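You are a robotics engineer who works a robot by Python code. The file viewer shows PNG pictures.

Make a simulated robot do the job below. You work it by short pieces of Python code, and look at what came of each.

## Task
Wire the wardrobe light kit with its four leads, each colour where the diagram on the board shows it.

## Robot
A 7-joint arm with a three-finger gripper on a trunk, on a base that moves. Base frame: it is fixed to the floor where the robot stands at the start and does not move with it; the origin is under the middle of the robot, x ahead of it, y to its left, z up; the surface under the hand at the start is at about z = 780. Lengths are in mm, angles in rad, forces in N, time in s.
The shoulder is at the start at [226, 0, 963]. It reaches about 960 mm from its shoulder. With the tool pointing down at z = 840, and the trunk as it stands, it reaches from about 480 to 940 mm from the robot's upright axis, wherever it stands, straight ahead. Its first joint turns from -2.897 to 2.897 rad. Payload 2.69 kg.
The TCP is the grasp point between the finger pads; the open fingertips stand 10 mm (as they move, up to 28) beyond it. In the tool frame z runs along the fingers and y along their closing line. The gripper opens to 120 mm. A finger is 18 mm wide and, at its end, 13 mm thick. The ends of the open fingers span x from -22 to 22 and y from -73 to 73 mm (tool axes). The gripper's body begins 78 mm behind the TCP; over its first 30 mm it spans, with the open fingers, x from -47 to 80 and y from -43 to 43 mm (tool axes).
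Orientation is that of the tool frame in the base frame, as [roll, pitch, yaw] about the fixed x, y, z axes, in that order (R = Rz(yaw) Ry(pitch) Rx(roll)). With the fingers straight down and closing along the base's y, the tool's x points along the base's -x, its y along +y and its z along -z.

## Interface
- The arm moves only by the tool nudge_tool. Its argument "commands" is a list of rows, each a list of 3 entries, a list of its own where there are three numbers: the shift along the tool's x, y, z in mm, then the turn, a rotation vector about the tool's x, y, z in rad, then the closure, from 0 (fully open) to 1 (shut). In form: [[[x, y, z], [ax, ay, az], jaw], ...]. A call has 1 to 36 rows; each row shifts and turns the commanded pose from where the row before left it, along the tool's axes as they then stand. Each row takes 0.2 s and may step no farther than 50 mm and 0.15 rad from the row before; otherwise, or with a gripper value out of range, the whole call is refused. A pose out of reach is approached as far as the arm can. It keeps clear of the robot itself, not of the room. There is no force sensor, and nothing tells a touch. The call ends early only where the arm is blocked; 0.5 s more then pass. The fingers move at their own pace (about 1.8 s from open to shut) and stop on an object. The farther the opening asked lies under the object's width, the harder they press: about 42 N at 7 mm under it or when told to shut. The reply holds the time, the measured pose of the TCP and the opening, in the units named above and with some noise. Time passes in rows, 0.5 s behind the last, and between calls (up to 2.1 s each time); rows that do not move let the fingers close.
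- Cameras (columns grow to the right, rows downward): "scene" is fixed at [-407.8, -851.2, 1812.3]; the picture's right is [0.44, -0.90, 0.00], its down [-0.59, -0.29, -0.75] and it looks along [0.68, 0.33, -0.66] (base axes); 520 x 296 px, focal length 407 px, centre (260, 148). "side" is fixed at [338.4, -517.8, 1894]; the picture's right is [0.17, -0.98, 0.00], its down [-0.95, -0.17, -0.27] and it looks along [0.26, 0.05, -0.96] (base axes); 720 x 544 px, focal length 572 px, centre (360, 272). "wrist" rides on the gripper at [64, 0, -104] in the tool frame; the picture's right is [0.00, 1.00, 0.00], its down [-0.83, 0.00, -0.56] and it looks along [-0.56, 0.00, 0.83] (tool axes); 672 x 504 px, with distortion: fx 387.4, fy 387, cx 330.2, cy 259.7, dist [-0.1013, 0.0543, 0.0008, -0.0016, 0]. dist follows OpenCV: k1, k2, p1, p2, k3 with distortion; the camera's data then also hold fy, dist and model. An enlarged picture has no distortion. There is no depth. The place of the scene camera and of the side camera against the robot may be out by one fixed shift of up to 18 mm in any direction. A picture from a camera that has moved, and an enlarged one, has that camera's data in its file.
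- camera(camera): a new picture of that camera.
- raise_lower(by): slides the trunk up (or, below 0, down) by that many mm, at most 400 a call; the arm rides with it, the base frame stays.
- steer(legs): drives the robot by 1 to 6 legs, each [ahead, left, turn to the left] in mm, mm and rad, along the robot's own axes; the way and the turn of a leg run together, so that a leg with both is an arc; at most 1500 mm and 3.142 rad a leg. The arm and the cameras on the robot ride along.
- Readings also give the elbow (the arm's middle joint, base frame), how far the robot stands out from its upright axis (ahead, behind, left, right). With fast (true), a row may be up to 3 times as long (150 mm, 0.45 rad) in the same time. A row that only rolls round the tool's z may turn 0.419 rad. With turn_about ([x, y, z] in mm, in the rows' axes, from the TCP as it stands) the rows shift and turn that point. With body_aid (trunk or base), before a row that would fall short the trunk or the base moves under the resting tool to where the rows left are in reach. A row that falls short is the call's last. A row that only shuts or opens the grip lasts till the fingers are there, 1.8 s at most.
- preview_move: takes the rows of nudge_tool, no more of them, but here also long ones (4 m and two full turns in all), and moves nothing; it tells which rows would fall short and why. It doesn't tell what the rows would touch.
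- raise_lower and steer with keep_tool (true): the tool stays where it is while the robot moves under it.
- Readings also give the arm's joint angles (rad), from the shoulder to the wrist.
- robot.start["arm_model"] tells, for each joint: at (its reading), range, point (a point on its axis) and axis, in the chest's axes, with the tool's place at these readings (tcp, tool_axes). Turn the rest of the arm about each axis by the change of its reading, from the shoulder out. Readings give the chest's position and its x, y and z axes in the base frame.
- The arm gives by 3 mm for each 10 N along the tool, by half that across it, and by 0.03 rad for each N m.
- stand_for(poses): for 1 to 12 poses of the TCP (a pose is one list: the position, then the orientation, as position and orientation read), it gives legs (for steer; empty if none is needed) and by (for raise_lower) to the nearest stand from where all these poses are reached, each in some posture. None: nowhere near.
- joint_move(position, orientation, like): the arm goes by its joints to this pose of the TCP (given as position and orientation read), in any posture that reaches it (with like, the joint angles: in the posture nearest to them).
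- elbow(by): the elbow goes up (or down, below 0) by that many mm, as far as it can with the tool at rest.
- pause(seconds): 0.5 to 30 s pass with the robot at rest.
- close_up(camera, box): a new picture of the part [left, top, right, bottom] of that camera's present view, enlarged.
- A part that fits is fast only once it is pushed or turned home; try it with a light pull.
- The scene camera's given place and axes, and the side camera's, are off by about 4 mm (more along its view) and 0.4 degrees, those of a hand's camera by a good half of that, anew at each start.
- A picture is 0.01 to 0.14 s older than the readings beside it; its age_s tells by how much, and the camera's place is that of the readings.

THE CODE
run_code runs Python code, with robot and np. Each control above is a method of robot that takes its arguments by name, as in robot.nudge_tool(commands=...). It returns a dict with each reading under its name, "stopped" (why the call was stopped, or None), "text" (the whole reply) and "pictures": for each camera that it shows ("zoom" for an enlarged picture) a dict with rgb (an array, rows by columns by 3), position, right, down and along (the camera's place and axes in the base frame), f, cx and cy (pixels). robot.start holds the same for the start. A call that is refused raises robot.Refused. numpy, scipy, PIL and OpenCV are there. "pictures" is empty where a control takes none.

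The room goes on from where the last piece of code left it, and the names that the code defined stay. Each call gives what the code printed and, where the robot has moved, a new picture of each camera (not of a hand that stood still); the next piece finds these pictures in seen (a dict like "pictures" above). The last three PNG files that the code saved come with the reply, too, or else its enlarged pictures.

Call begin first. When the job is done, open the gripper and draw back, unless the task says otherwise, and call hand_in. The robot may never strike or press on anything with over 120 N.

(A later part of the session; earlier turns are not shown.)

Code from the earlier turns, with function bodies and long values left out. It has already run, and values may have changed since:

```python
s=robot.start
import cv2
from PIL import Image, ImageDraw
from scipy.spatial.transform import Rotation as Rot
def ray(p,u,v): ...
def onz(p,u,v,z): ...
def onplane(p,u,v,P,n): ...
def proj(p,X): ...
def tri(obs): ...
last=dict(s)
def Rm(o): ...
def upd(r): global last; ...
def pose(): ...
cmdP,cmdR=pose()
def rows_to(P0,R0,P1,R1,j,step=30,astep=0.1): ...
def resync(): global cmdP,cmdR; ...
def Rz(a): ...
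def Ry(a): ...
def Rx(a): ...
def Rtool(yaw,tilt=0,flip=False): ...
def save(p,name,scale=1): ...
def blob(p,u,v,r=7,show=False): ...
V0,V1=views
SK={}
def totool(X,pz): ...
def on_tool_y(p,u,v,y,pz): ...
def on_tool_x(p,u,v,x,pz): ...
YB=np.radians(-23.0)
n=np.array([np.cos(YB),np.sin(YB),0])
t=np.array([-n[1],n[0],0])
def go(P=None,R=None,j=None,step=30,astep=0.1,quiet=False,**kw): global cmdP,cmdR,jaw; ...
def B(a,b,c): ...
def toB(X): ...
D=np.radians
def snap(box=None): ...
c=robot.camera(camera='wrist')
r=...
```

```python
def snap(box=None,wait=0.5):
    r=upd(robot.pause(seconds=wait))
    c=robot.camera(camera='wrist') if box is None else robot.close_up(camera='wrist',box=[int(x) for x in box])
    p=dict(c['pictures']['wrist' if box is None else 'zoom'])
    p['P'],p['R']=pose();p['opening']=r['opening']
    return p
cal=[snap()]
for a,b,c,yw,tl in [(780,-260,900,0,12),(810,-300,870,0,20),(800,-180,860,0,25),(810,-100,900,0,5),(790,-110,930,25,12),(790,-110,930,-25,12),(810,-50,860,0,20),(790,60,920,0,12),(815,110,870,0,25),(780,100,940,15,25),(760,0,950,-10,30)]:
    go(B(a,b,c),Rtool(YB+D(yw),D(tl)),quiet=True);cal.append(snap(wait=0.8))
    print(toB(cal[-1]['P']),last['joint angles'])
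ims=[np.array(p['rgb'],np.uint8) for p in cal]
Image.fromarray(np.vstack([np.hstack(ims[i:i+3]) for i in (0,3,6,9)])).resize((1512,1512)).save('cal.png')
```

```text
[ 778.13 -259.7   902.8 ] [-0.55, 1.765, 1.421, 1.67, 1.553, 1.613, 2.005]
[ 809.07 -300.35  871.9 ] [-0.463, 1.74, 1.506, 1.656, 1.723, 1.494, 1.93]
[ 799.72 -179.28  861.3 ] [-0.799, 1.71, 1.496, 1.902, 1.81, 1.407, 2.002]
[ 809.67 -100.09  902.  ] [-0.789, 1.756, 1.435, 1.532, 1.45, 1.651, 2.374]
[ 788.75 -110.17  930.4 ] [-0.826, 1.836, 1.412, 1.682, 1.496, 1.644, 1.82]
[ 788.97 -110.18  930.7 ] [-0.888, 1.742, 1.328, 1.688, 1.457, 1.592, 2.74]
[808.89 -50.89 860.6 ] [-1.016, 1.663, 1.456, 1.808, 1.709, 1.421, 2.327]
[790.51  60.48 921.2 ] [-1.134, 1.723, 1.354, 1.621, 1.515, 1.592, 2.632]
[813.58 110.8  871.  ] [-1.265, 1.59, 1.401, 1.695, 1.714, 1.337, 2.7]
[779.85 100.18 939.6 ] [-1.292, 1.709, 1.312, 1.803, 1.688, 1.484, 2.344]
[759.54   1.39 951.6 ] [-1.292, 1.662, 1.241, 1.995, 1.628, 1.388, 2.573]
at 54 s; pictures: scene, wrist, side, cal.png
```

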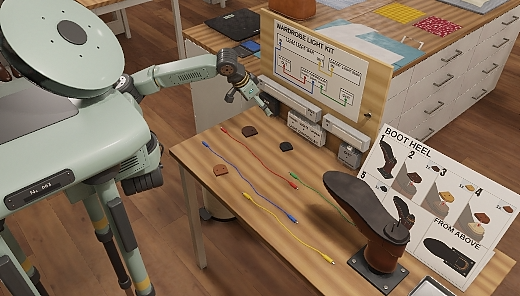

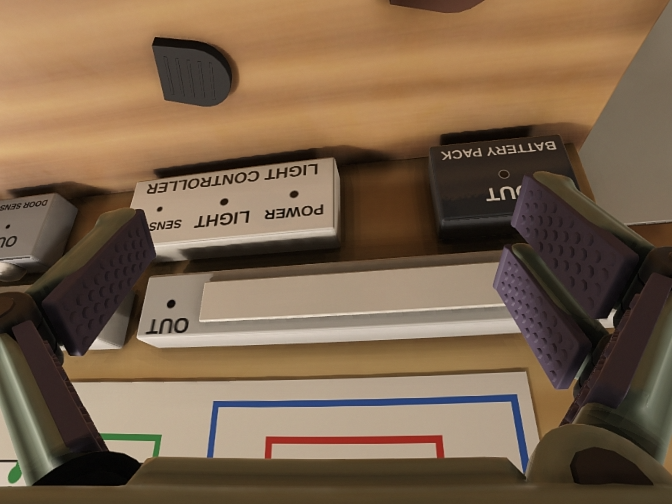

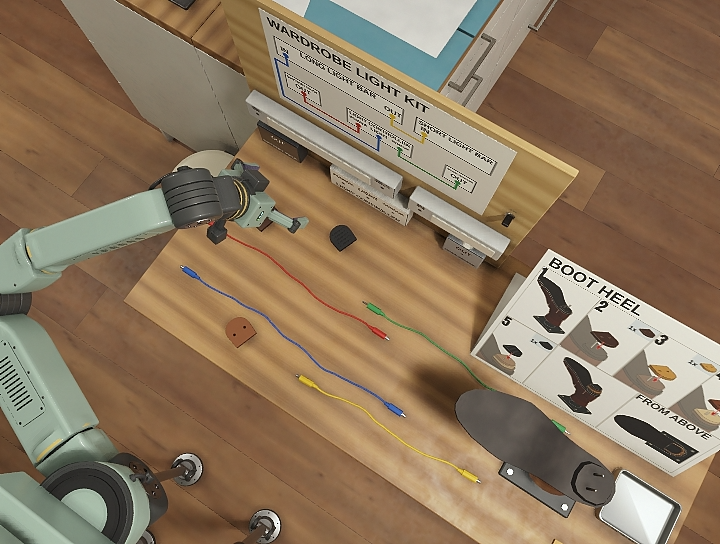

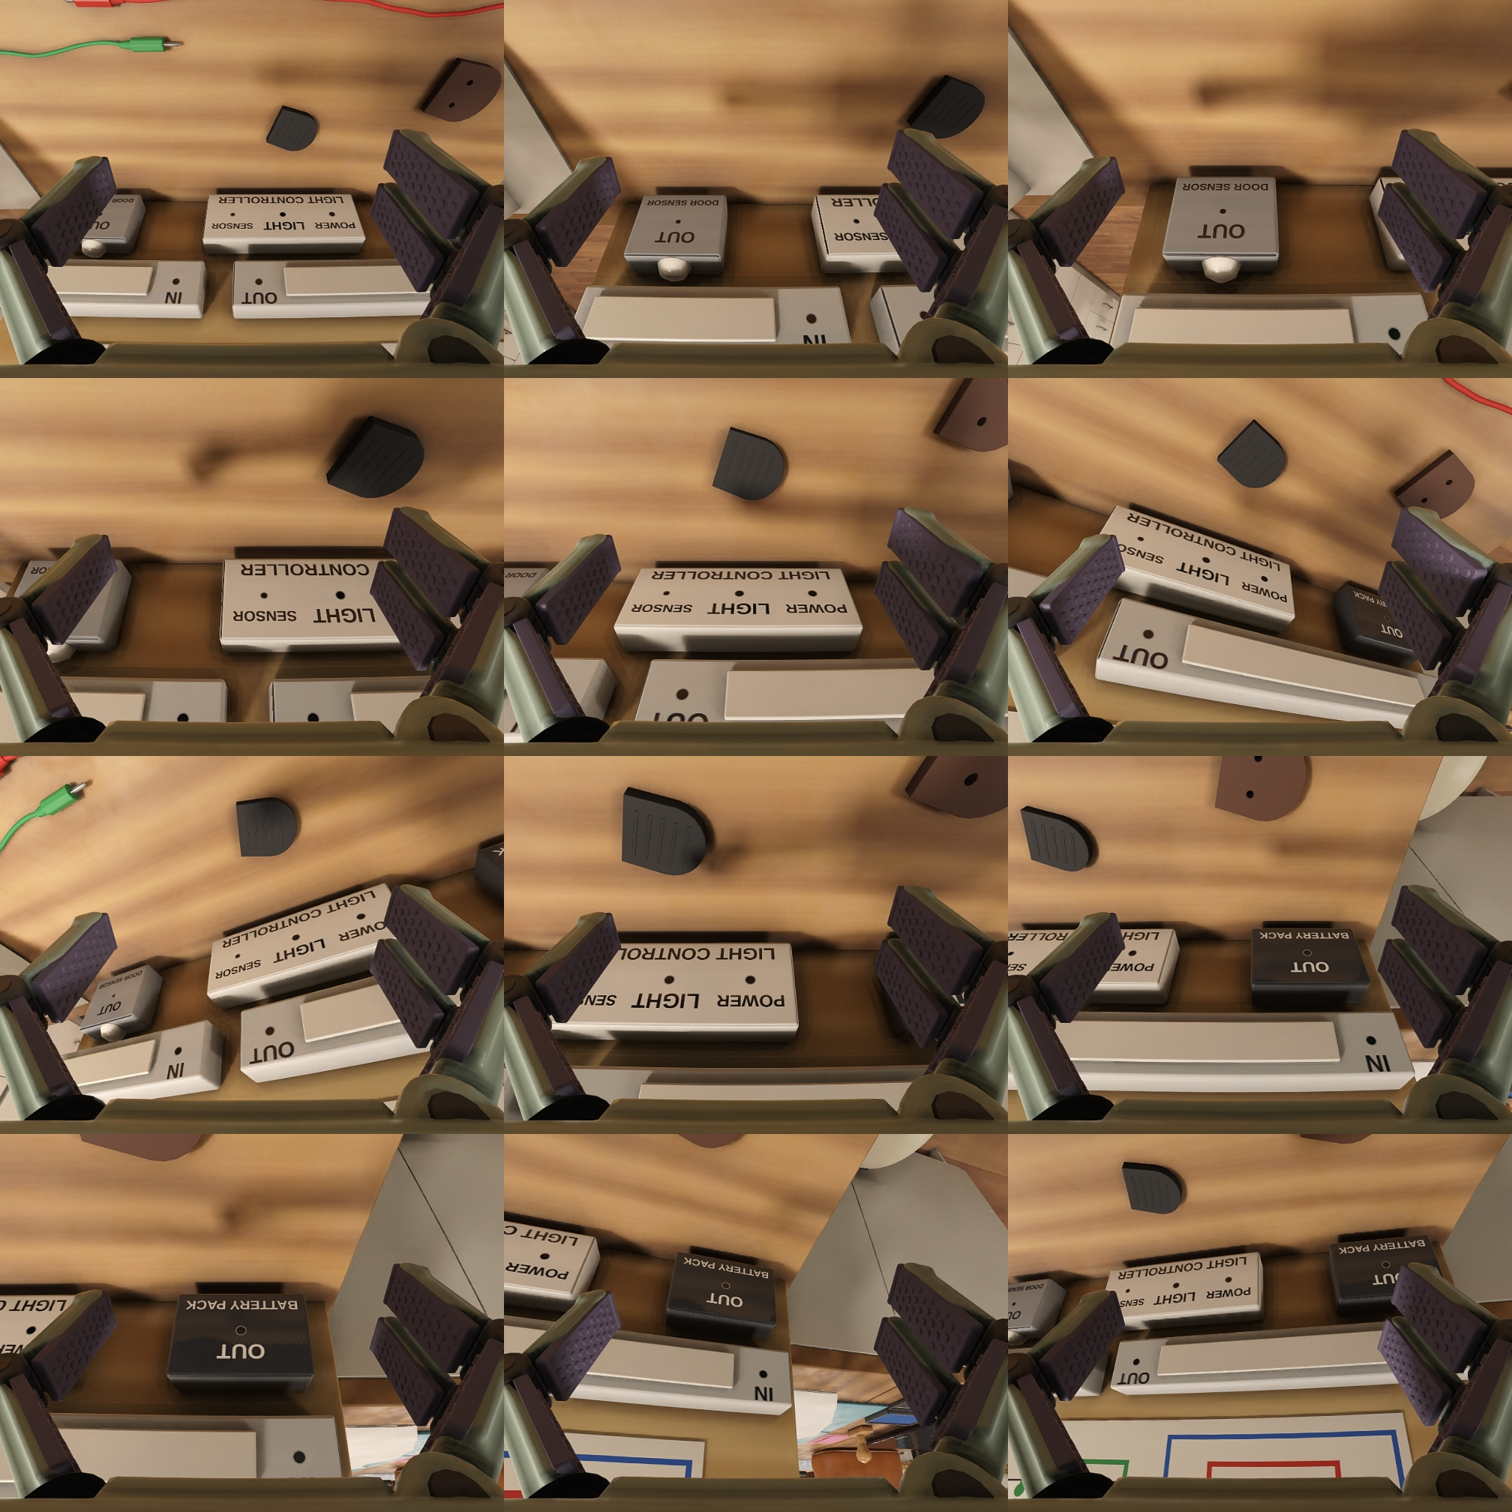

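```python
from scipy.optimize import least_squares
M={0:{'sensor':(232,214),'light':(283,214),'power':(332,214),'shortin':(176,282),'longout':(259,282)},
1:{'door':(678,221),'sensor':(856,221),'shortin':(811,318)},
2:{'door':(1222,211),'shortin':(1394,333)},
3:{'sensor':(264,595),'light':(340,595)},
4:{'sensor':(666,593),'light':(739,593),'power':(812,593),'longout':(682,694)},
5:{'sensor':(1140,538),'light':(1206,560),'power':(1264,578),'longout':(1148,634)},
6:{'door':(113,995),'sensor':(237,956),'light':(296,937),'power':(361,916),'shortin':(178,1051),'longout':(270,1031)},
7:{'light':(669,980),'power':(750,980)},
8:{'power':(1133,953),'batt':(1307,953),'longin':(1371,1040)},
9:{'power':(31,1330),'batt':(241,1330),'longin':(299,1457)},
10:{'power':(544,1256),'batt':(726,1285),'longin':(763,1374)},
11:{'door':(1014,1304),'light':(1176,1285),'power':(1228,1279),'batt':(1386,1264),'longout':(1136,1362)}}
def ringblob(p,u,v,r):
    g=cv2.GaussianBlur(np.array(p['rgb'],float).mean(2),(0,0),0.6)
    from scipy.ndimage import map_coordinates
    best=None;an=np.linspace(0,2*np.pi,32,endpoint=False)
    def f(x):
        o=map_coordinates(g,[x[1]+x[3]*np.sin(an),x[0]+x[2]*np.cos(an)],order=3);i=map_coordinates(g,[x[1]+.5*x[3]*np.sin(an),x[0]+.5*x[2]*np.cos(an)],order=1)
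        return -(o.mean()-i.mean())
    from scipy.optimize import minimize
    g=g[int(v)-20:int(v)+21,int(u)-20:int(u)+21];ou,ov=int(u)-20,int(v)-20
    rs=[minimize(f,[u-ou+du,v-ov+dv,r,r*.85],method='Nelder-Mead',options=dict(initial_simplex=np.array([u-ou+du,v-ov+dv,r,r*.85])+np.vstack([np.zeros(4),np.eye(4)*.7]))) for du,dv in((0,0),(.7,.7),(-.7,-.7))]
    x=min(rs,key=lambda a:a.fun).x
    return x[0]+ou,x[1]+ov
obs=[]
for i,m in M.items():
    for k,(u,v) in m.items():
        u=(u-504*(i%3))/0.75;v=(v-378*(i//3))/0.75
        d=np.linalg.norm(SK[k]-cal[i]['position']);rr=387*(2.1 if k in('door','sensor') else 3.1)/d
        uv=ringblob(cal[i],u,v,rr*1.15) if k=='batt' else blob(cal[i],u,v,int(rr*1.3+3))
        obs.append((i,k,*uv))
keys=list(SK)
def corr(p,x):
    Rc=np.array([p['right'],p['down'],p['along']]).T
    Rn=Rc@Rot.from_rotvec(x[3:6]/1000).as_matrix()
    q=dict(p);q['position']=p['position']+Rc@x[:3];q['right'],q['down'],q['along']=Rn.T
    return q
def res(x,prior=True):
    cs=[corr(p,x) for p in cal];out=[]
    for i,k,u,v in obs:
        j=keys.index(k);out+=list(proj(cs[i],x[7+3*j:10+3*j])+x[6]*0-[u,v])
    if prior: out+=list(x[:3]/2*0.3)+list(x[3:6]/4*0.3)+[x[6]]
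    return np.array(out)
x0=np.concatenate([np.zeros(7)]+[SK[k] for k in keys])
f=least_squares(res,x0,loss='soft_l1',f_scale=0.5)
HX=f.x[:6];print(HX,'rms',res(f.x,False).std())
e=res(f.x,False).reshape(-1,2)
for o,ee in zip(obs,e): print(o[0],o[1],ee,end='; ')
print()
for j,k in enumerate(keys): print(k,toB(f.x[7+3*j:10+3*j]))
```

```text
[ 2.31  0.21  1.6  -2.93 -2.62  0.09] rms 0.9950335449526347
0 sensor [ 0.76 -0.7 ]; 0 light [ 0.6  -0.28]; 0 power [ 0.42 -0.41]; 0 shortin [ 1.71 -2.63]; 0 longout [ 0.51 -1.58]; 1 door [-1.02  0.09]; 1 sensor [-0.06  1.39]; 1 shortin [-0.56  0.49]; 2 door [ 0.41 -0.02]; 2 shortin [0.1  0.01]; 3 sensor [ 0.06 -0.88]; 3 light [-0.08 -0.1 ]; 4 sensor [-0.15 -1.  ]; 4 light [ 0.3  -0.57]; 4 power [ 0.83 -0.84]; 4 longout [ 0.22 -1.37]; 5 sensor [0.03 2.8 ]; 5 light [-0.18  3.21]; 5 power [-0.2   2.96]; 5 longout [-0.4  2.4]; 6 door [ 0.14 -0.  ]; 6 sensor [-0.35  1.41]; 6 light [-0.14  1.89]; 6 power [0.22 1.64]; 6 shortin [-0.1   0.01]; 6 longout [-0.32  1.49]; 7 light [ 0.14 -1.02]; 7 power [-0.21 -1.39]; 8 power [0.12 0.66]; 8 batt [ 0.04 -0.13]; 8 longin [-0.22 -0.29]; 9 power [ 0.37 -0.53]; 9 batt [0.31 0.02]; 9 longin [1.42 0.19]; 10 power [-2.05 -0.11]; 10 batt [-1.22 -0.26]; 10 longin [-1.18  0.01]; 11 door [-0.04 -0.14]; 11 light [-0.72  1.13]; 11 power [-0.75  0.78]; 11 batt [0.13 0.31]; 11 longout [ 0.07 -0.04]; 
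light [ 893.79 -108.03  830.9 ]
sensor [ 893.94 -165.95  830.47]
power [893.59 -50.08 830.62]
longout [ 894.52 -138.    914.61]
shortin [ 893.99 -217.56  914.28]
longin [891.89 141.84 915.77]
door [ 894.23 -322.64  829.51]
batt [890.68 106.64 832.31]
at 54 s; pictures: none, as the robot has not moved
```

```python
for j,k in enumerate(keys): SK[k]=f.x[7+3*j:10+3*j].copy()
AM=s['arm_model']
def fk(q,rd=None):
    rd=rd or last
    T=np.eye(4)
    for i in range(7):
        a=np.array(AM['axis'][i]);a/=np.linalg.norm(a);p=np.array(AM['point'][i])
        R=Rot.from_rotvec(a*(q[i]-AM['at'][i])).as_matrix();Ti=np.eye(4);Ti[:3,:3]=R;Ti[:3,3]=p-R@p
        T=T@Ti
    P=T[:3,:3]@np.array(AM['tcp'])+T[:3,3];R=T[:3,:3]@np.array(AM['tool_axes']).T
    Cx=np.array(rd['chest axes']).T
    return np.array(rd['chest position'])+Cx@P,Cx@R
go(B(620,-150,1020),Rtool(YB,D(25)))
q=np.array(last['joint angles']);print(q,fk(q)[0],pose()[0])
qf=q.copy();qf[4]-=np.pi;qf[5]*=-1;qf[6]-=np.pi
print(qf,fk(qf)[0],Rot.from_matrix(fk(qf)[1]@pose()[1].T).as_rotvec())
for a in np.linspace(0,1,9): print(a,toB(fk(q+(qf-q)*a)[0]))
```

```text
at [ 511.6 -379.2 1020.6] err [-0.5   1.13  0.6 ] rot err [ 1.17 -5.57  1.36] open 120.0
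[-1.14  1.95  0.99  2.28  1.33  1.6   1.87] [ 512.85 -380.35 1020.21] [ 511.6 -379.2 1020.6]
[-1.14  1.95  0.99  2.28 -1.81 -1.6  -1.27] [ 512.96 -380.44 1020.31] [0. 0. 0.]
0.0 [ 620.69 -149.73 1020.21]
0.125 [ 557.75 -261.67 1029.14]
0.25 [ 511.48 -345.26 1101.36]
0.375 [ 518.67 -383.44 1199.14]
0.5 [ 581.39 -375.35 1267.85]
0.625 [ 664.82 -333.42 1268.  ]
0.75 [ 717.63 -274.72 1198.5 ]
0.875 [ 702.86 -212.05 1097.52]
1.0 [ 620.84 -149.77 1020.31]
at 56 s; pictures: scene, wrist, side
```

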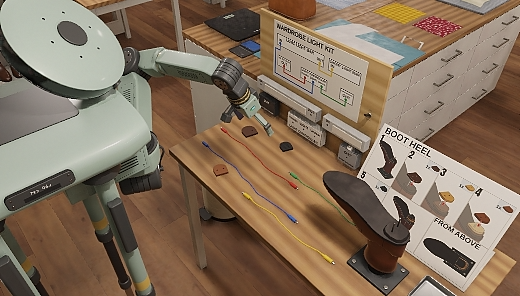

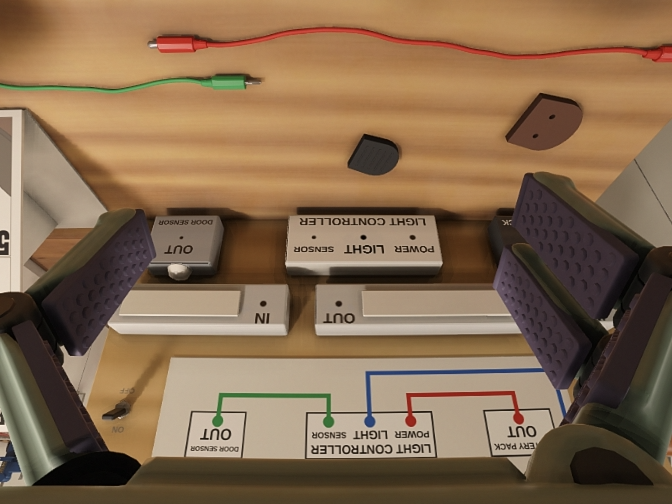

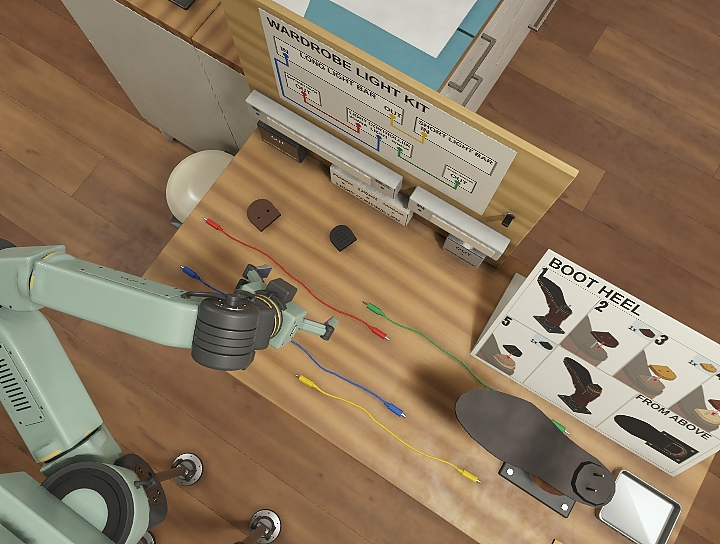

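```python
def jm(P,R,like):
    r=upd(robot.joint_move(position=[float(x) for x in P],orientation=[float(x) for x in Rot.from_matrix(R).as_euler('xyz')],like=[float(x) for x in like]));resync()
    print(toB(pose()[0]),r['joint angles'],r['elbow']);return r
go(j=0.7)
for a in (0.35,0.65,1.0):
    qq=q+(qf-q)*a;P,R=fk(qq);jm(P,R,qq)
print(last['text'])
```

```text
at [ 511.8 -379.2 1020.5] err [-0.3   1.13  0.5 ] rot err [ 0.29 -3.02  0.51] open 36.0
[ 513.18 -379.77 1180.9 ] [-1.157, 1.97, 1.007, 2.279, 0.157, 0.469, 0.845] [435.5, 14.0, 1169.0]
[ 679.55 -319.48 1260.4 ] [-1.133, 1.93, 0.988, 2.278, -0.74, -0.487, -0.129] [442.6, 9.0, 1155.3]
[ 620.25 -148.56 1022.3 ] [-1.122, 1.916, 0.979, 2.279, -1.792, -1.634, -1.281] [447.9, 10.9, 1150.5]
t: 63.2
position: [512.9, -379.1, 1022.3]
orientation: [3.141, 0.442, 2.745]
opening: 36.0
joint angles: [-1.122, 1.916, 0.979, 2.279, -1.792, -1.634, -1.281]
elbow: [447.9, 10.9, 1150.5]
trunk travel left (down, up): [-588.0, 25.0]
robot x, y, heading: [-30.5, -94.6, -0.403]
stands out: [642.0, 306.0, 349.0, 306.0]
chest position: [86.0, -146.5, 1009.6]
chest axes: [[0.9185, -0.3953, 0.0001], [0.3953, 0.9185, 0.0001], [-0.0001, 0.0, 1.0]]
at 63 s; pictures: scene, wrist, side
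```

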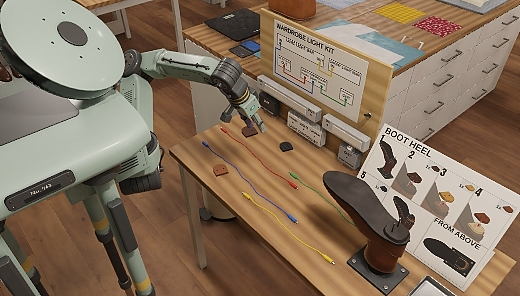

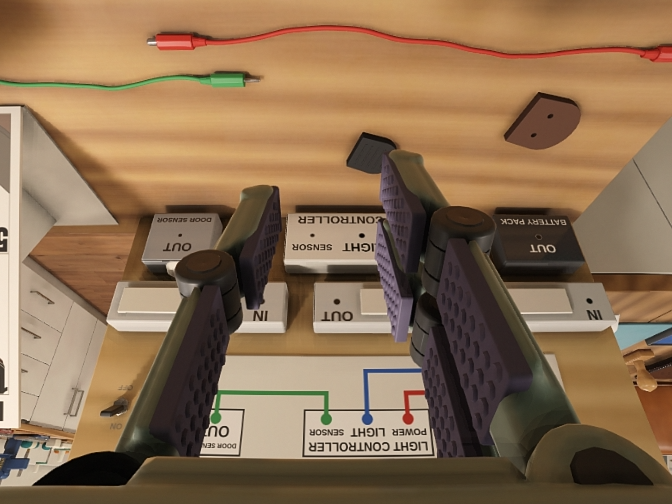

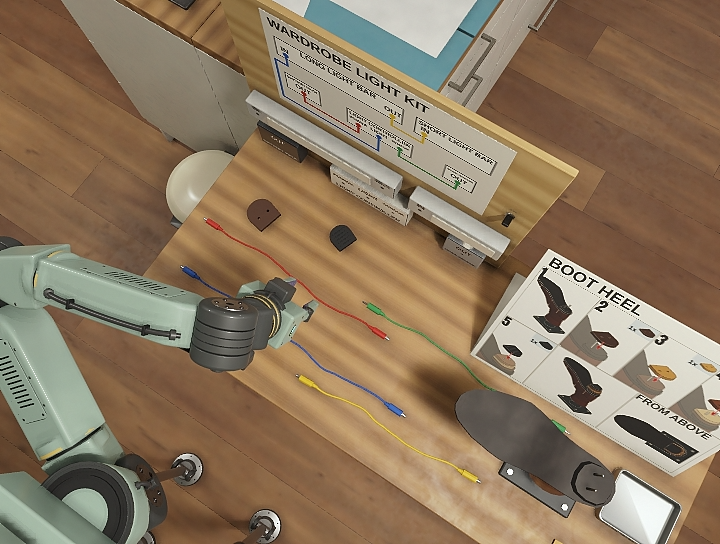

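```python
a=onz(V0,818/1.5,85/1.5,786);b=onz(V0,750/1.5,83/1.5,786);print(toB(a),toB(b))
yaw=np.arctan2(*(a-b)[1::-1]);print(np.degrees(yaw-YB))
TILT=D(12);FW=25.5
def hd(y): return np.array([np.cos(y),np.sin(y),0])
def gripP(front,yaw,z): 
    P=front-FW*hd(yaw);P[2]=z;return P
go(gripP(a,yaw,900),Rtool(yaw,TILT),j=0.7)
go(gripP(a,yaw,850))
p1=snap();print(last['joint angles'])
uv=proj(p1,(a+b)/2);print(uv)
z1=snap([uv[0]-80,uv[1]-60,uv[0]+80,uv[1]+60])
```

```text
[687.86 150.12 786.  ] [687.54 120.01 786.  ]
89.39951627615989
at [ 683.3 -153.9  899. ] err [ 1.68  0.05 -1.  ] rot err [ 3.36  1.29 -4.76] open 36.0
at [ 682.3 -154.7  850. ] err [ 0.68 -0.75  0.  ] rot err [ 5.2   0.48 -4.75] open 36.0
[-1.314, 1.77, 1.543, 1.848, -1.587, -1.649, -2.089]
[330.68 164.75]
at 69 s; pictures: scene, wrist, side, 094_zoom.png
```

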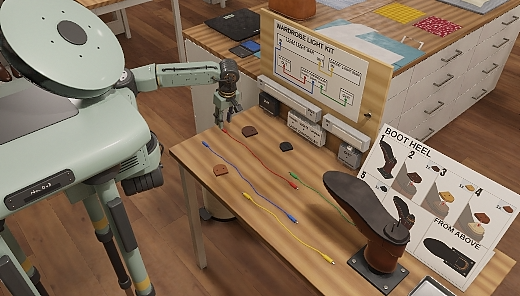

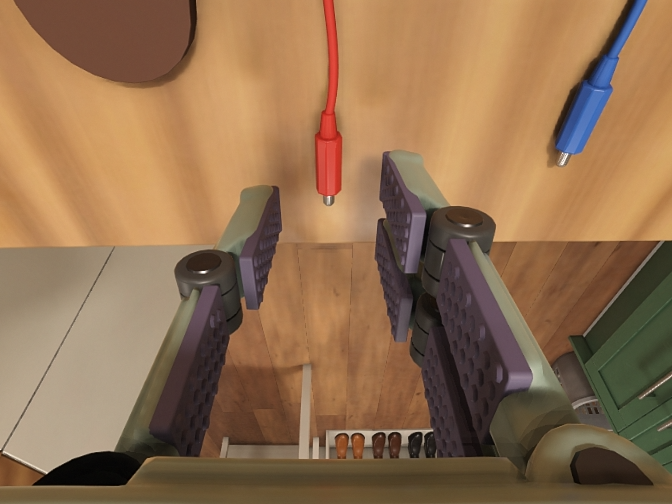

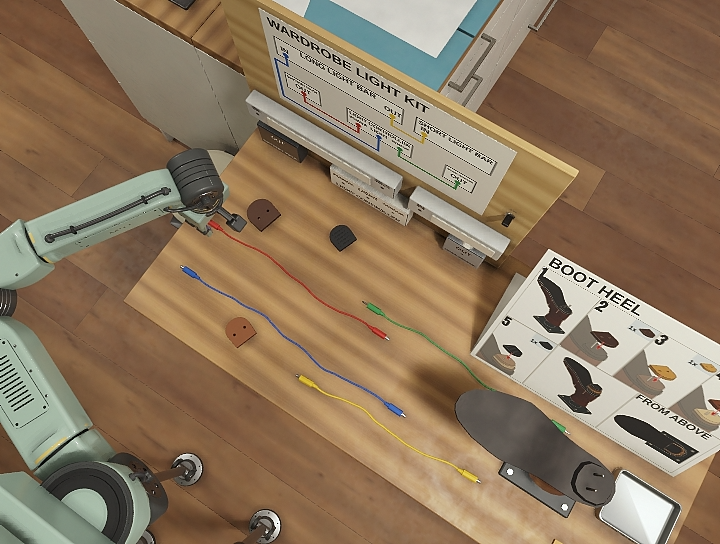

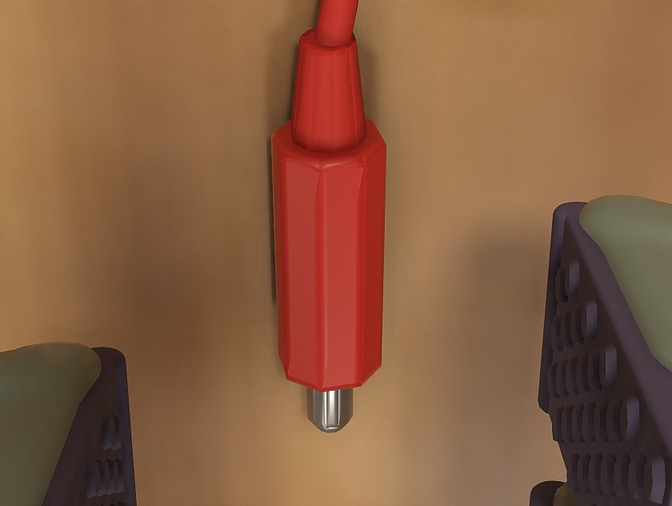

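```python
P0=cmdP.copy()
zs=[z1]
for dy in (-30,30):
    go(P0+cmdR[:,1]*dy+np.array([0,0,5]),j=0.2,quiet=True);pq=snap();uv=proj(pq,(a+b)/2)
    zs.append(snap([uv[0]-80,uv[1]-60,uv[0]+80,uv[1]+60]))
go(P0,j=0.7)
```

```text
at [ 682.  -153.5  850.6] err [0.38 0.45 0.6 ] rot err [ 2.32  3.89 -3.34] open 35.5
at 74 s; pictures: scene, wrist, side, 100_zoom.png, 105_zoom.png
```

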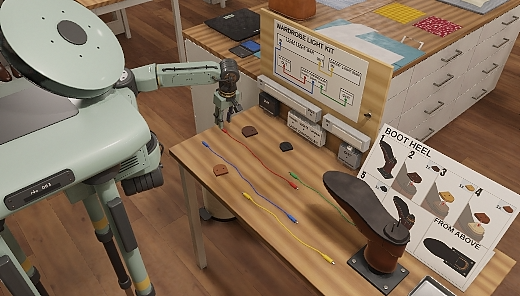

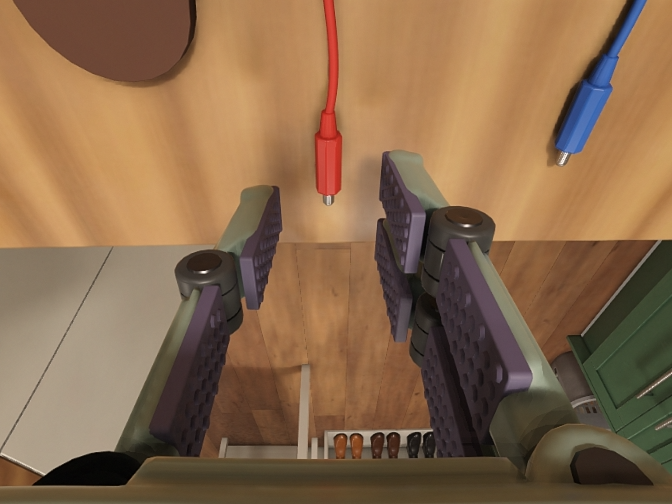

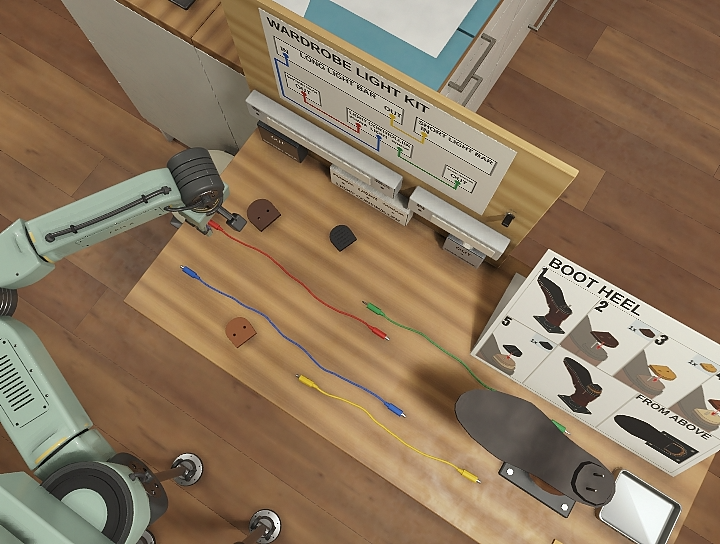

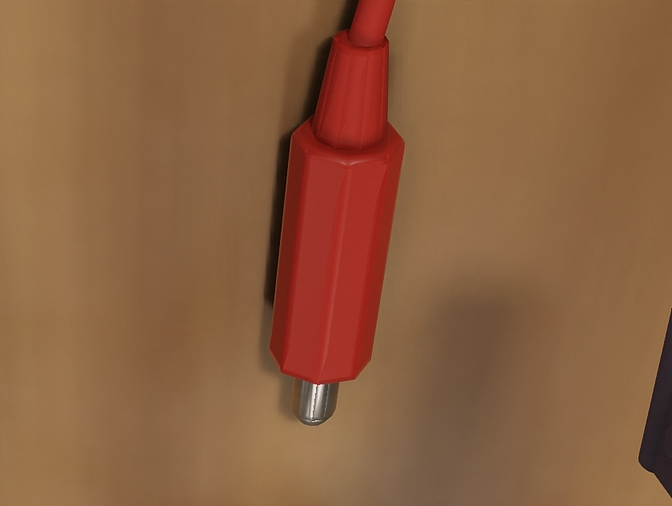

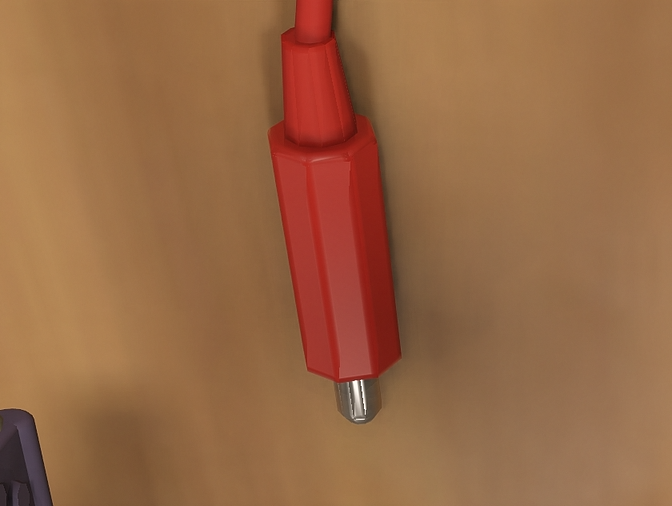

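```python
def cscore(p,col):
    a=cv2.GaussianBlur(np.array(p['rgb'],np.float32),(0,0),0.8);r,g,b=a[...,0],a[...,1],a[...,2];sm=r+g+b+15
    return {'red':(r-g)/sm-0.27,'green':(g-r)/sm-0.06,'blue':(b-r)/sm-0.13,'yellow':(g-b)/sm-0.26}[col]
def projN(p,X):
    q=np.atleast_2d(X)-p['position'];w=q@p['along']
    return np.stack([p['cx']+p['f']*(q@p['right'])/w,p['cy']+p.get('fy',p['f'])*(q@p['down'])/w],1)
def plugframe(x):
    return np.array(x[:3]),Rz(x[3])@Ry(-x[4])@Rx(x[5])
DIM=dict(L=28,Rc=6.5,Lr=10,r0=4.2,r1=3.0,pin=9.0,rp=2.75)
def shapes(x,dm):
    O_,R=plugframe(x)
    def ring(s_,r,k,ph=0):
        an=(np.arange(k)+.5)*2*np.pi/k
        return O_+np.stack([np.full(k,s_),r*np.cos(an),r*np.sin(an)],1)@R.T
    return [np.vstack([ring(0,dm['Rc'],8),ring(-dm['L'],dm['Rc'],8)]),np.vstack([ring(-dm['L'],dm['r0'],16),ring(-dm['L']-dm['Lr'],dm['r1'],16)]),
            np.vstack([ring(0,dm['rp'],16),ring(dm['pin']-1.2,dm['rp'],16),ring(dm['pin'],dm['rp']*.55,16)])]
from scipy.spatial import ConvexHull
def sdist(pts,uv):
    h=ConvexHull(uv).equations
    return (pts@h[:,:2].T+h[:,2]).max(1)
def contour(p,col,x,dm,margin=30):
    m=(cscore(p,col)>0).astype(np.uint8);m=cv2.morphologyEx(m,cv2.MORPH_CLOSE,np.ones((5,5),np.uint8))
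    cs,_=cv2.findContours(m,cv2.RETR_EXTERNAL,cv2.CHAIN_APPROX_NONE)
    pts=np.vstack([c[:,0] for c in cs if len(c)>60]).astype(float)+0.5
    H,Wd=m.shape;pts=pts[(pts[:,0]>2)&(pts[:,1]>2)&(pts[:,0]<Wd-2)&(pts[:,1]<H-2)]
    sh=shapes(x,dm);d=np.minimum(sdist(pts,projN(p,sh[0])),sdist(pts,projN(p,sh[1])))
    return pts[np.abs(d)<margin]
def silres(p,pts,x,dm):
    sh=shapes(x,dm);return np.minimum(sdist(pts,projN(p,sh[0])),sdist(pts,projN(p,sh[1])))+0.5
def overlay(p,x,dm,name,pts=None,extra=()):
    im=Image.fromarray(np.array(p['rgb'],np.uint8));d=ImageDraw.Draw(im)
    if x is not None:
      for sh in shapes(x,dm):
        uv=projN(p,sh)-0.5;h=ConvexHull(uv).vertices;d.line([tuple(uv[i]) for i in list(h)+[h[0]]],fill=(0,255,255))
    if pts is not None:
        for u,v in pts[::4]: d.point((u,v),fill=(255,255,255))
    for X in extra:
        u,v=projN(p,X)[0]-0.5;d.line([(u-6,v),(u+6,v)],fill=(255,0,255));d.line([(u,v-6),(u,v+6)],fill=(255,0,255))
    im.save(name)
x=np.array([*a,yaw,0,0.2]);dk=['L','Rc','Lr','r0','r1']
dm=dict(DIM)
for mg in (40,12,6):
    cp=[contour(p,'red',x,dm,mg) for p in zs]
    def rf(y):
        d=dict(DIM);d.update(zip(dk,y[6:11]));return np.concatenate([silres(p,c,y[:6],d) for p,c in zip(zs,cp)]+[[y[4]*3000,(y[8]-10)*20]])
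    f=least_squares(rf,np.concatenate([x,[dm[k] for k in dk]]),loss='soft_l1',f_scale=1,x_scale=[1,1,1,.05,.05,.2,1,1,1,1,1],diff_step=None)
    x=f.x[:6];dm.update(zip(dk,f.x[6:11]));print(toB(x[:3]),np.degrees(x[3:]-[YB,0,0]),dm,np.abs(f.fun).mean())
for i in range(3): overlay(zs[i],x,dm,f'o{i}.png',cp[i])
```

```text
[688.3  147.95 785.92] [89.11 -0.29  2.24] {'L': np.float64(28.02304328776991), 'Rc': np.float64(5.961509172276303), 'Lr': np.float64(11.090042224134649), 'r0': np.float64(3.898264551361177), 'r1': np.float64(2.6662550520515205), 'pin': 9.0, 'rp': 2.75} 3.045878156395697
[688.3  147.95 785.92] [89.11 -0.29  2.24] {'L': np.float64(28.02304328776991), 'Rc': np.float64(5.961509172276303), 'Lr': np.float64(11.090042224134649), 'r0': np.float64(3.898264551361177), 'r1': np.float64(2.6662550520515205), 'pin': 9.0, 'rp': 2.75} 3.0419166783544576
[688.07 147.6  786.22] [89.31 -0.02 -8.25] {'L': np.float64(27.568273496543686), 'Rc': np.float64(6.0059389431784815), 'Lr': np.float64(11.356872772884431), 'r0': np.float64(4.114265011854456), 'r1': np.float64(2.6605194785422044), 'pin': 9.0, 'rp': 2.75} 2.1172743887486334
at 74 s; pictures: o0.png, o1.png, o2.png
```

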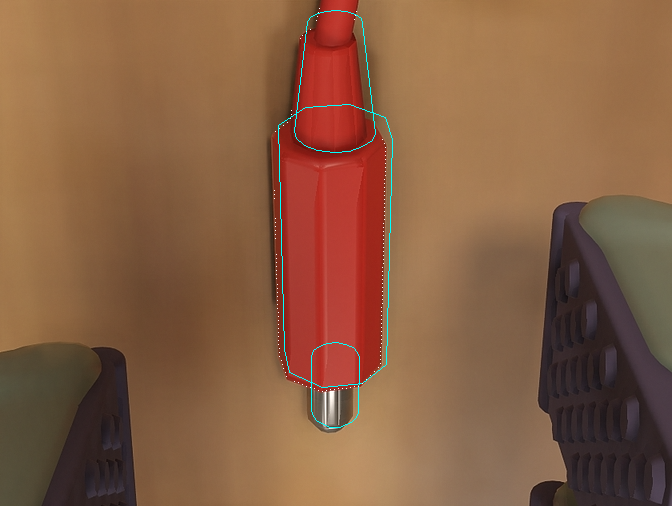

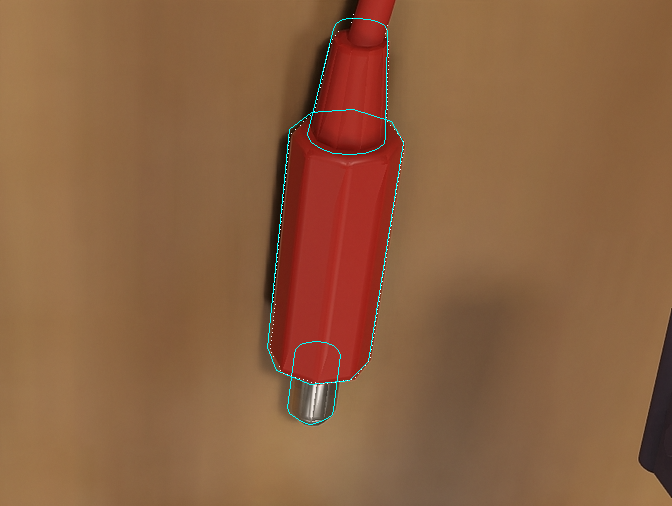

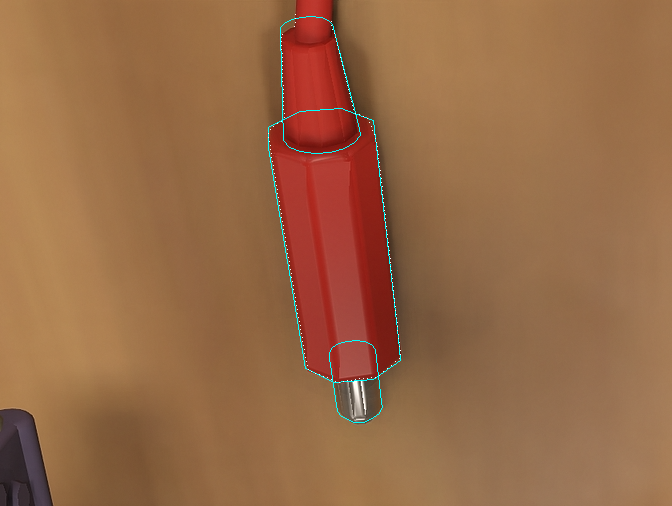

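```python
DIM=dict(L=28,Rc=6.0,Lr=9.5,r0=4.1,r1=2.9,pin=9.0,rp=2.6)
def fitplug(p,col,x0,dm=None,zfix=None,pitchw=3000,pitch0=0,mgs=(40,12,5),rolls=(-0.26,0,0.26),keep=None):
    dm=dm or DIM;best=None
    for r0 in rolls:
        x=np.array(x0,float);x[5]=r0
        for mg in mgs:
            c=contour(p,col,x,dm,mg)
            if keep is not None: c=c[keep(c)]
            c=c[::2]
            def rf(y): return np.concatenate([silres(p,c,y,dm),[(y[4]-pitch0)*pitchw/30]*30,[0 if zfix is None else (y[2]-zfix)*3]*30])
            f=least_squares(rf,x,loss='soft_l1',f_scale=1,x_scale=[1,1,1,.05,.05,.2]);x=f.x
        sc=np.abs(f.fun[:len(c)]).mean()-len(c)*0.002
        if best is None or sc<best[0]: best=(sc,x,c,np.abs(f.fun[:len(c)]).mean())
    return best[1],best[2],best[3]
for p in zs:
    xx,c,e=fitplug(p,'red',x,pitchw=10000);print(toB(xx[:3]),np.degrees(xx[3:]-[YB,0,0]),e)
z2=snap([250,105,410,225])
xr,c,e=fitplug(z2,'red',x,zfix=786);print(toB(xr[:3]),np.degrees(xr[3:]-[YB,0,0]),e)
overlay(z2,xr,DIM,'o0.png',c)
# rear fingertip corner is 30.0+ mm under the TCP at 12 deg
go(gripP(xr[:3].copy(),xr[3],818),Rtool(xr[3],TILT),j=0.8,step=15)
z3=snap([230,110,430,260])
xx,c,e=fitplug(z3,'red',xr,pitchw=10000);print(toB(xx[:3]),np.degrees(xx[3:]-[YB,0,0]),e,'tool',z3['R'].T@(xx[:3]-z3['P']))
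overlay(z3,xx,DIM,'o1.png',c)
```

```text
[688.76 149.02 784.93] [ 89.48   0.01 -11.74] 0.6010932343320158
[688.12 146.86 787.17] [ 89.4    0.   -15.97] 0.6549170589683871
[688.39 148.41 784.91] [ 89.24   0.01 -14.77] 0.6791867360599624
[687.33 148.07 785.95] [ 89.61   0.01 -11.63] 0.5912729166208271
at [ 680.9 -156.   816.8] err [ 0.48 -0.34 -1.2 ] rot err [ 4.4   6.18 -5.35] open 23.6
[687.68 147.06 786.99] [89.61  0.01 -9.83] 0.6443963907905877 tool [-17.63   0.25  34.77]
at 76 s; pictures: scene, wrist, side, o0.png, o1.png
```

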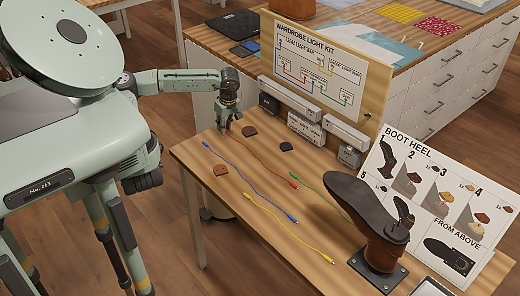

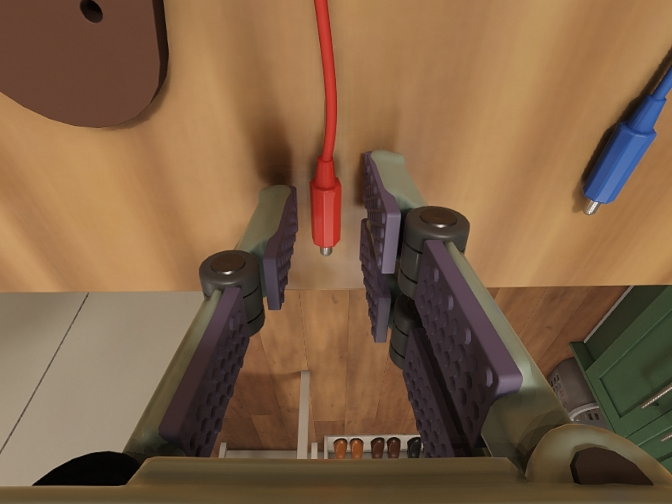

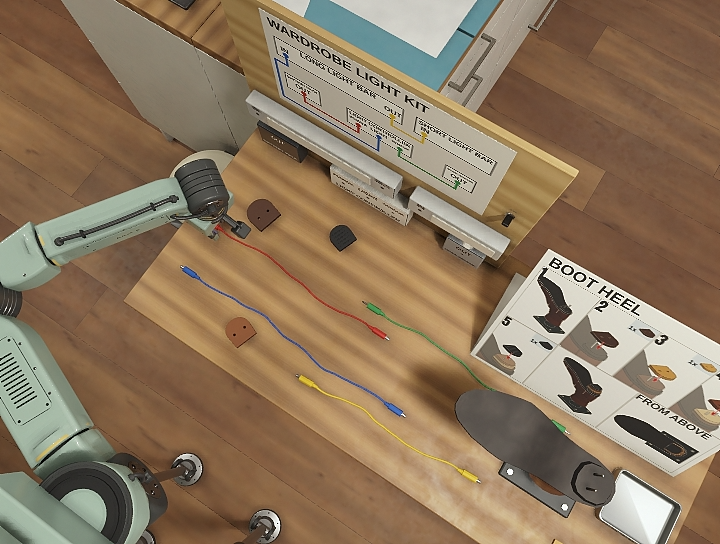

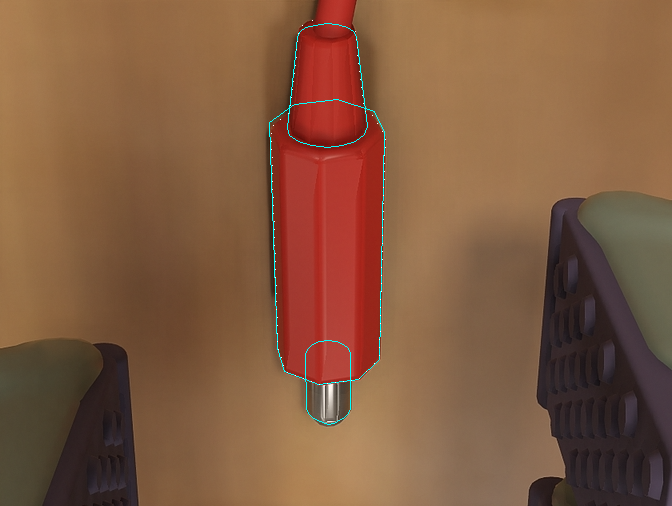

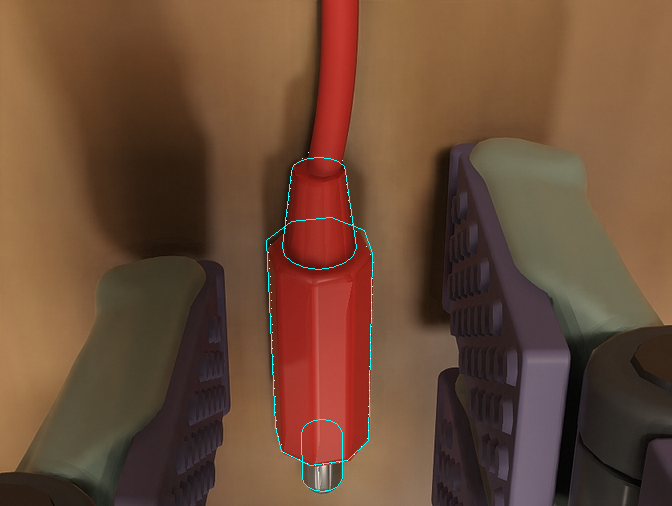

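```python
print(cmdP,pose()[0])
Pg=gripP(xx[:3].copy(),xx[3],818)-0.5*hd(xx[3])*0
Pg[:2]+=(cmdP-pose()[0])[:2]
for zc in (815,813,812,811,810,809,808):
    Pg[2]=zc;go(Pg,j=0.84,quiet=True);r=upd(robot.pause(seconds=0.5))
    print(zc,r['position'],r['orientation'],r['opening'],round(r['position'][2]-zc,1))
z3=snap([230,110,430,260])
xx,c,e=fitplug(z3,'red',xr,pitchw=10000);print(toB(xx[:3]),np.degrees(xx[3:]-[YB,0,0]),e,'tool',z3['R'].T@(xx[:3]-z3['P']))
overlay(z3,xx,DIM,'o1.png',c)
```

```text
[ 680.42 -155.66  818.  ] [ 680.9 -155.9  817.3]
815 [679.0, -157.8, 813.8] [3.136, 0.211, -1.99] 18.8 -1.2
813 [681.3, -156.4, 813.1] [3.135, 0.211, -1.988] 18.8 0.1
812 [681.8, -158.1, 812.0] [3.136, 0.212, -1.985] 18.8 0.0
811 [681.4, -157.7, 811.9] [3.134, 0.209, -1.986] 18.8 0.9
810 [681.4, -157.7, 811.8] [3.135, 0.209, -1.986] 18.8 1.8
809 [681.5, -157.7, 811.8] [3.135, 0.209, -1.986] 18.8 2.8
808 [681.4, -157.7, 811.8] [3.135, 0.207, -1.986] 18.8 3.8
[689.54 146.66 787.  ] [89.54  0.01 -9.  ] 0.7202949881983778 tool [-19.95  -0.53  29.53]
at 83 s; pictures: scene, wrist, side, o1.png
```

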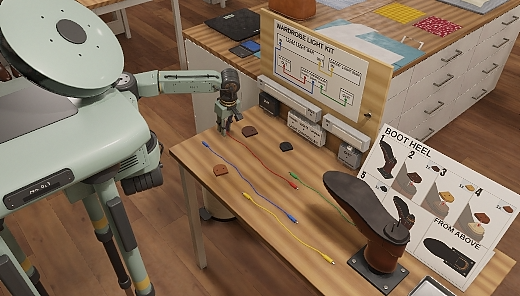

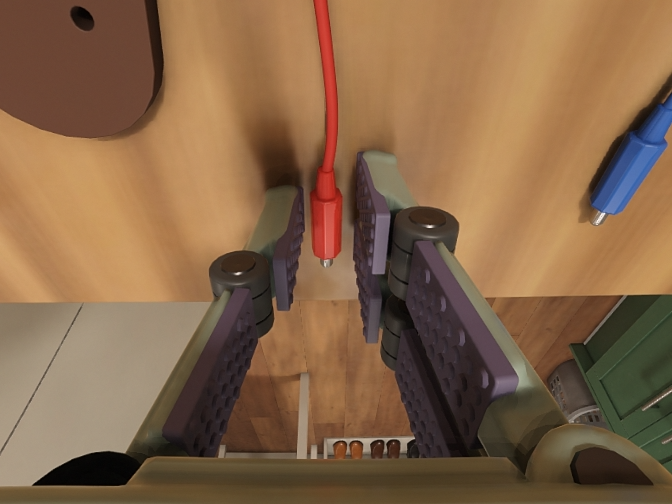

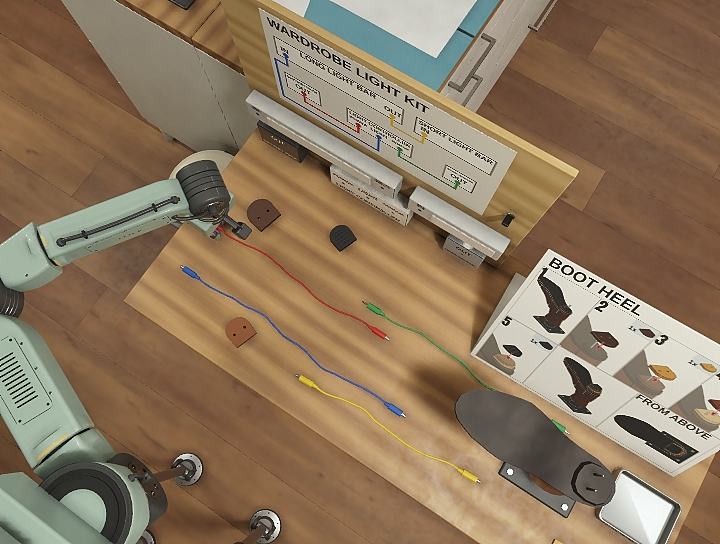

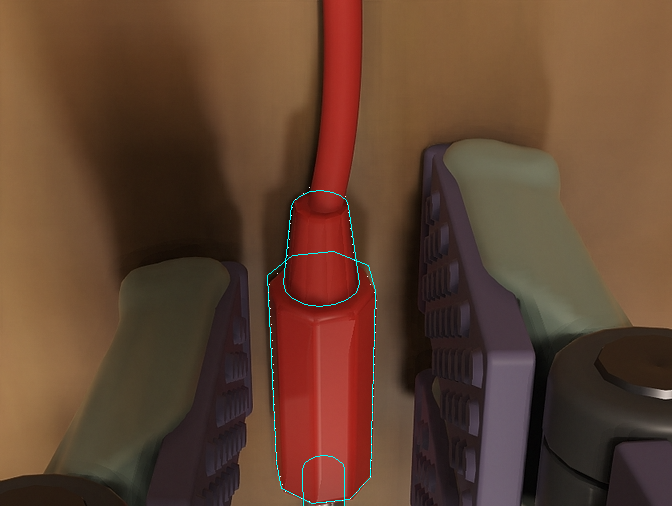

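```python
TILT=D(9);FW=24.5;ZG=811.3
BOX=[240,150,420,290]
def rel(p,x):
    # plug front centre relative to TCP: forward, left, up (in tool heading), and yaw difference
    y=np.arctan2(-p['R'][1,0],-p['R'][0,0]);d=x[:3]-p['P']
    return np.array([d@hd(y),d@hd(y+np.pi/2),d[2],np.degrees((x[3]-y+np.pi)%(2*np.pi)-np.pi)])
Pg=cmdP.copy();Pg[2]=815;go(Pg,quiet=True)
go(Pg+hd(xx[3])*1.0,Rtool(xx[3],TILT))
z3=snap(BOX);xx,c,e=fitplug(z3,'red',xx,pitchw=10000);rl=rel(z3,xx);print(rl,e)
Pg=cmdP+hd(xx[3])*(rl[0]-FW)+hd(xx[3]+np.pi/2)*rl[1];Pg[2]=ZG
go(Pg)
z3=snap(BOX);xx,c,e=fitplug(z3,'red',xx,pitchw=10000);rl=rel(z3,xx);print(rl,e,z3['P'])
overlay(z3,xx,DIM,'o1.png',c)
```

```text
at [ 679.9 -155.1  813.9] err [-0.38  0.48 -1.1 ] rot err [ 3.31  0.27 -5.58] open 18.8
[ 24.21  -0.63 -27.24   0.3 ] 0.6658659651312843
at [ 681.3 -156.5  812.2] err [ 0.55 -0.41  0.9 ] rot err [ 6.85  0.88 -5.25] open 18.8
[ 24.98   0.43 -26.17   0.45] 0.725203167099795 [ 681.3 -156.5  812.2]
at 86 s; pictures: scene, wrist, side, o1.png
```

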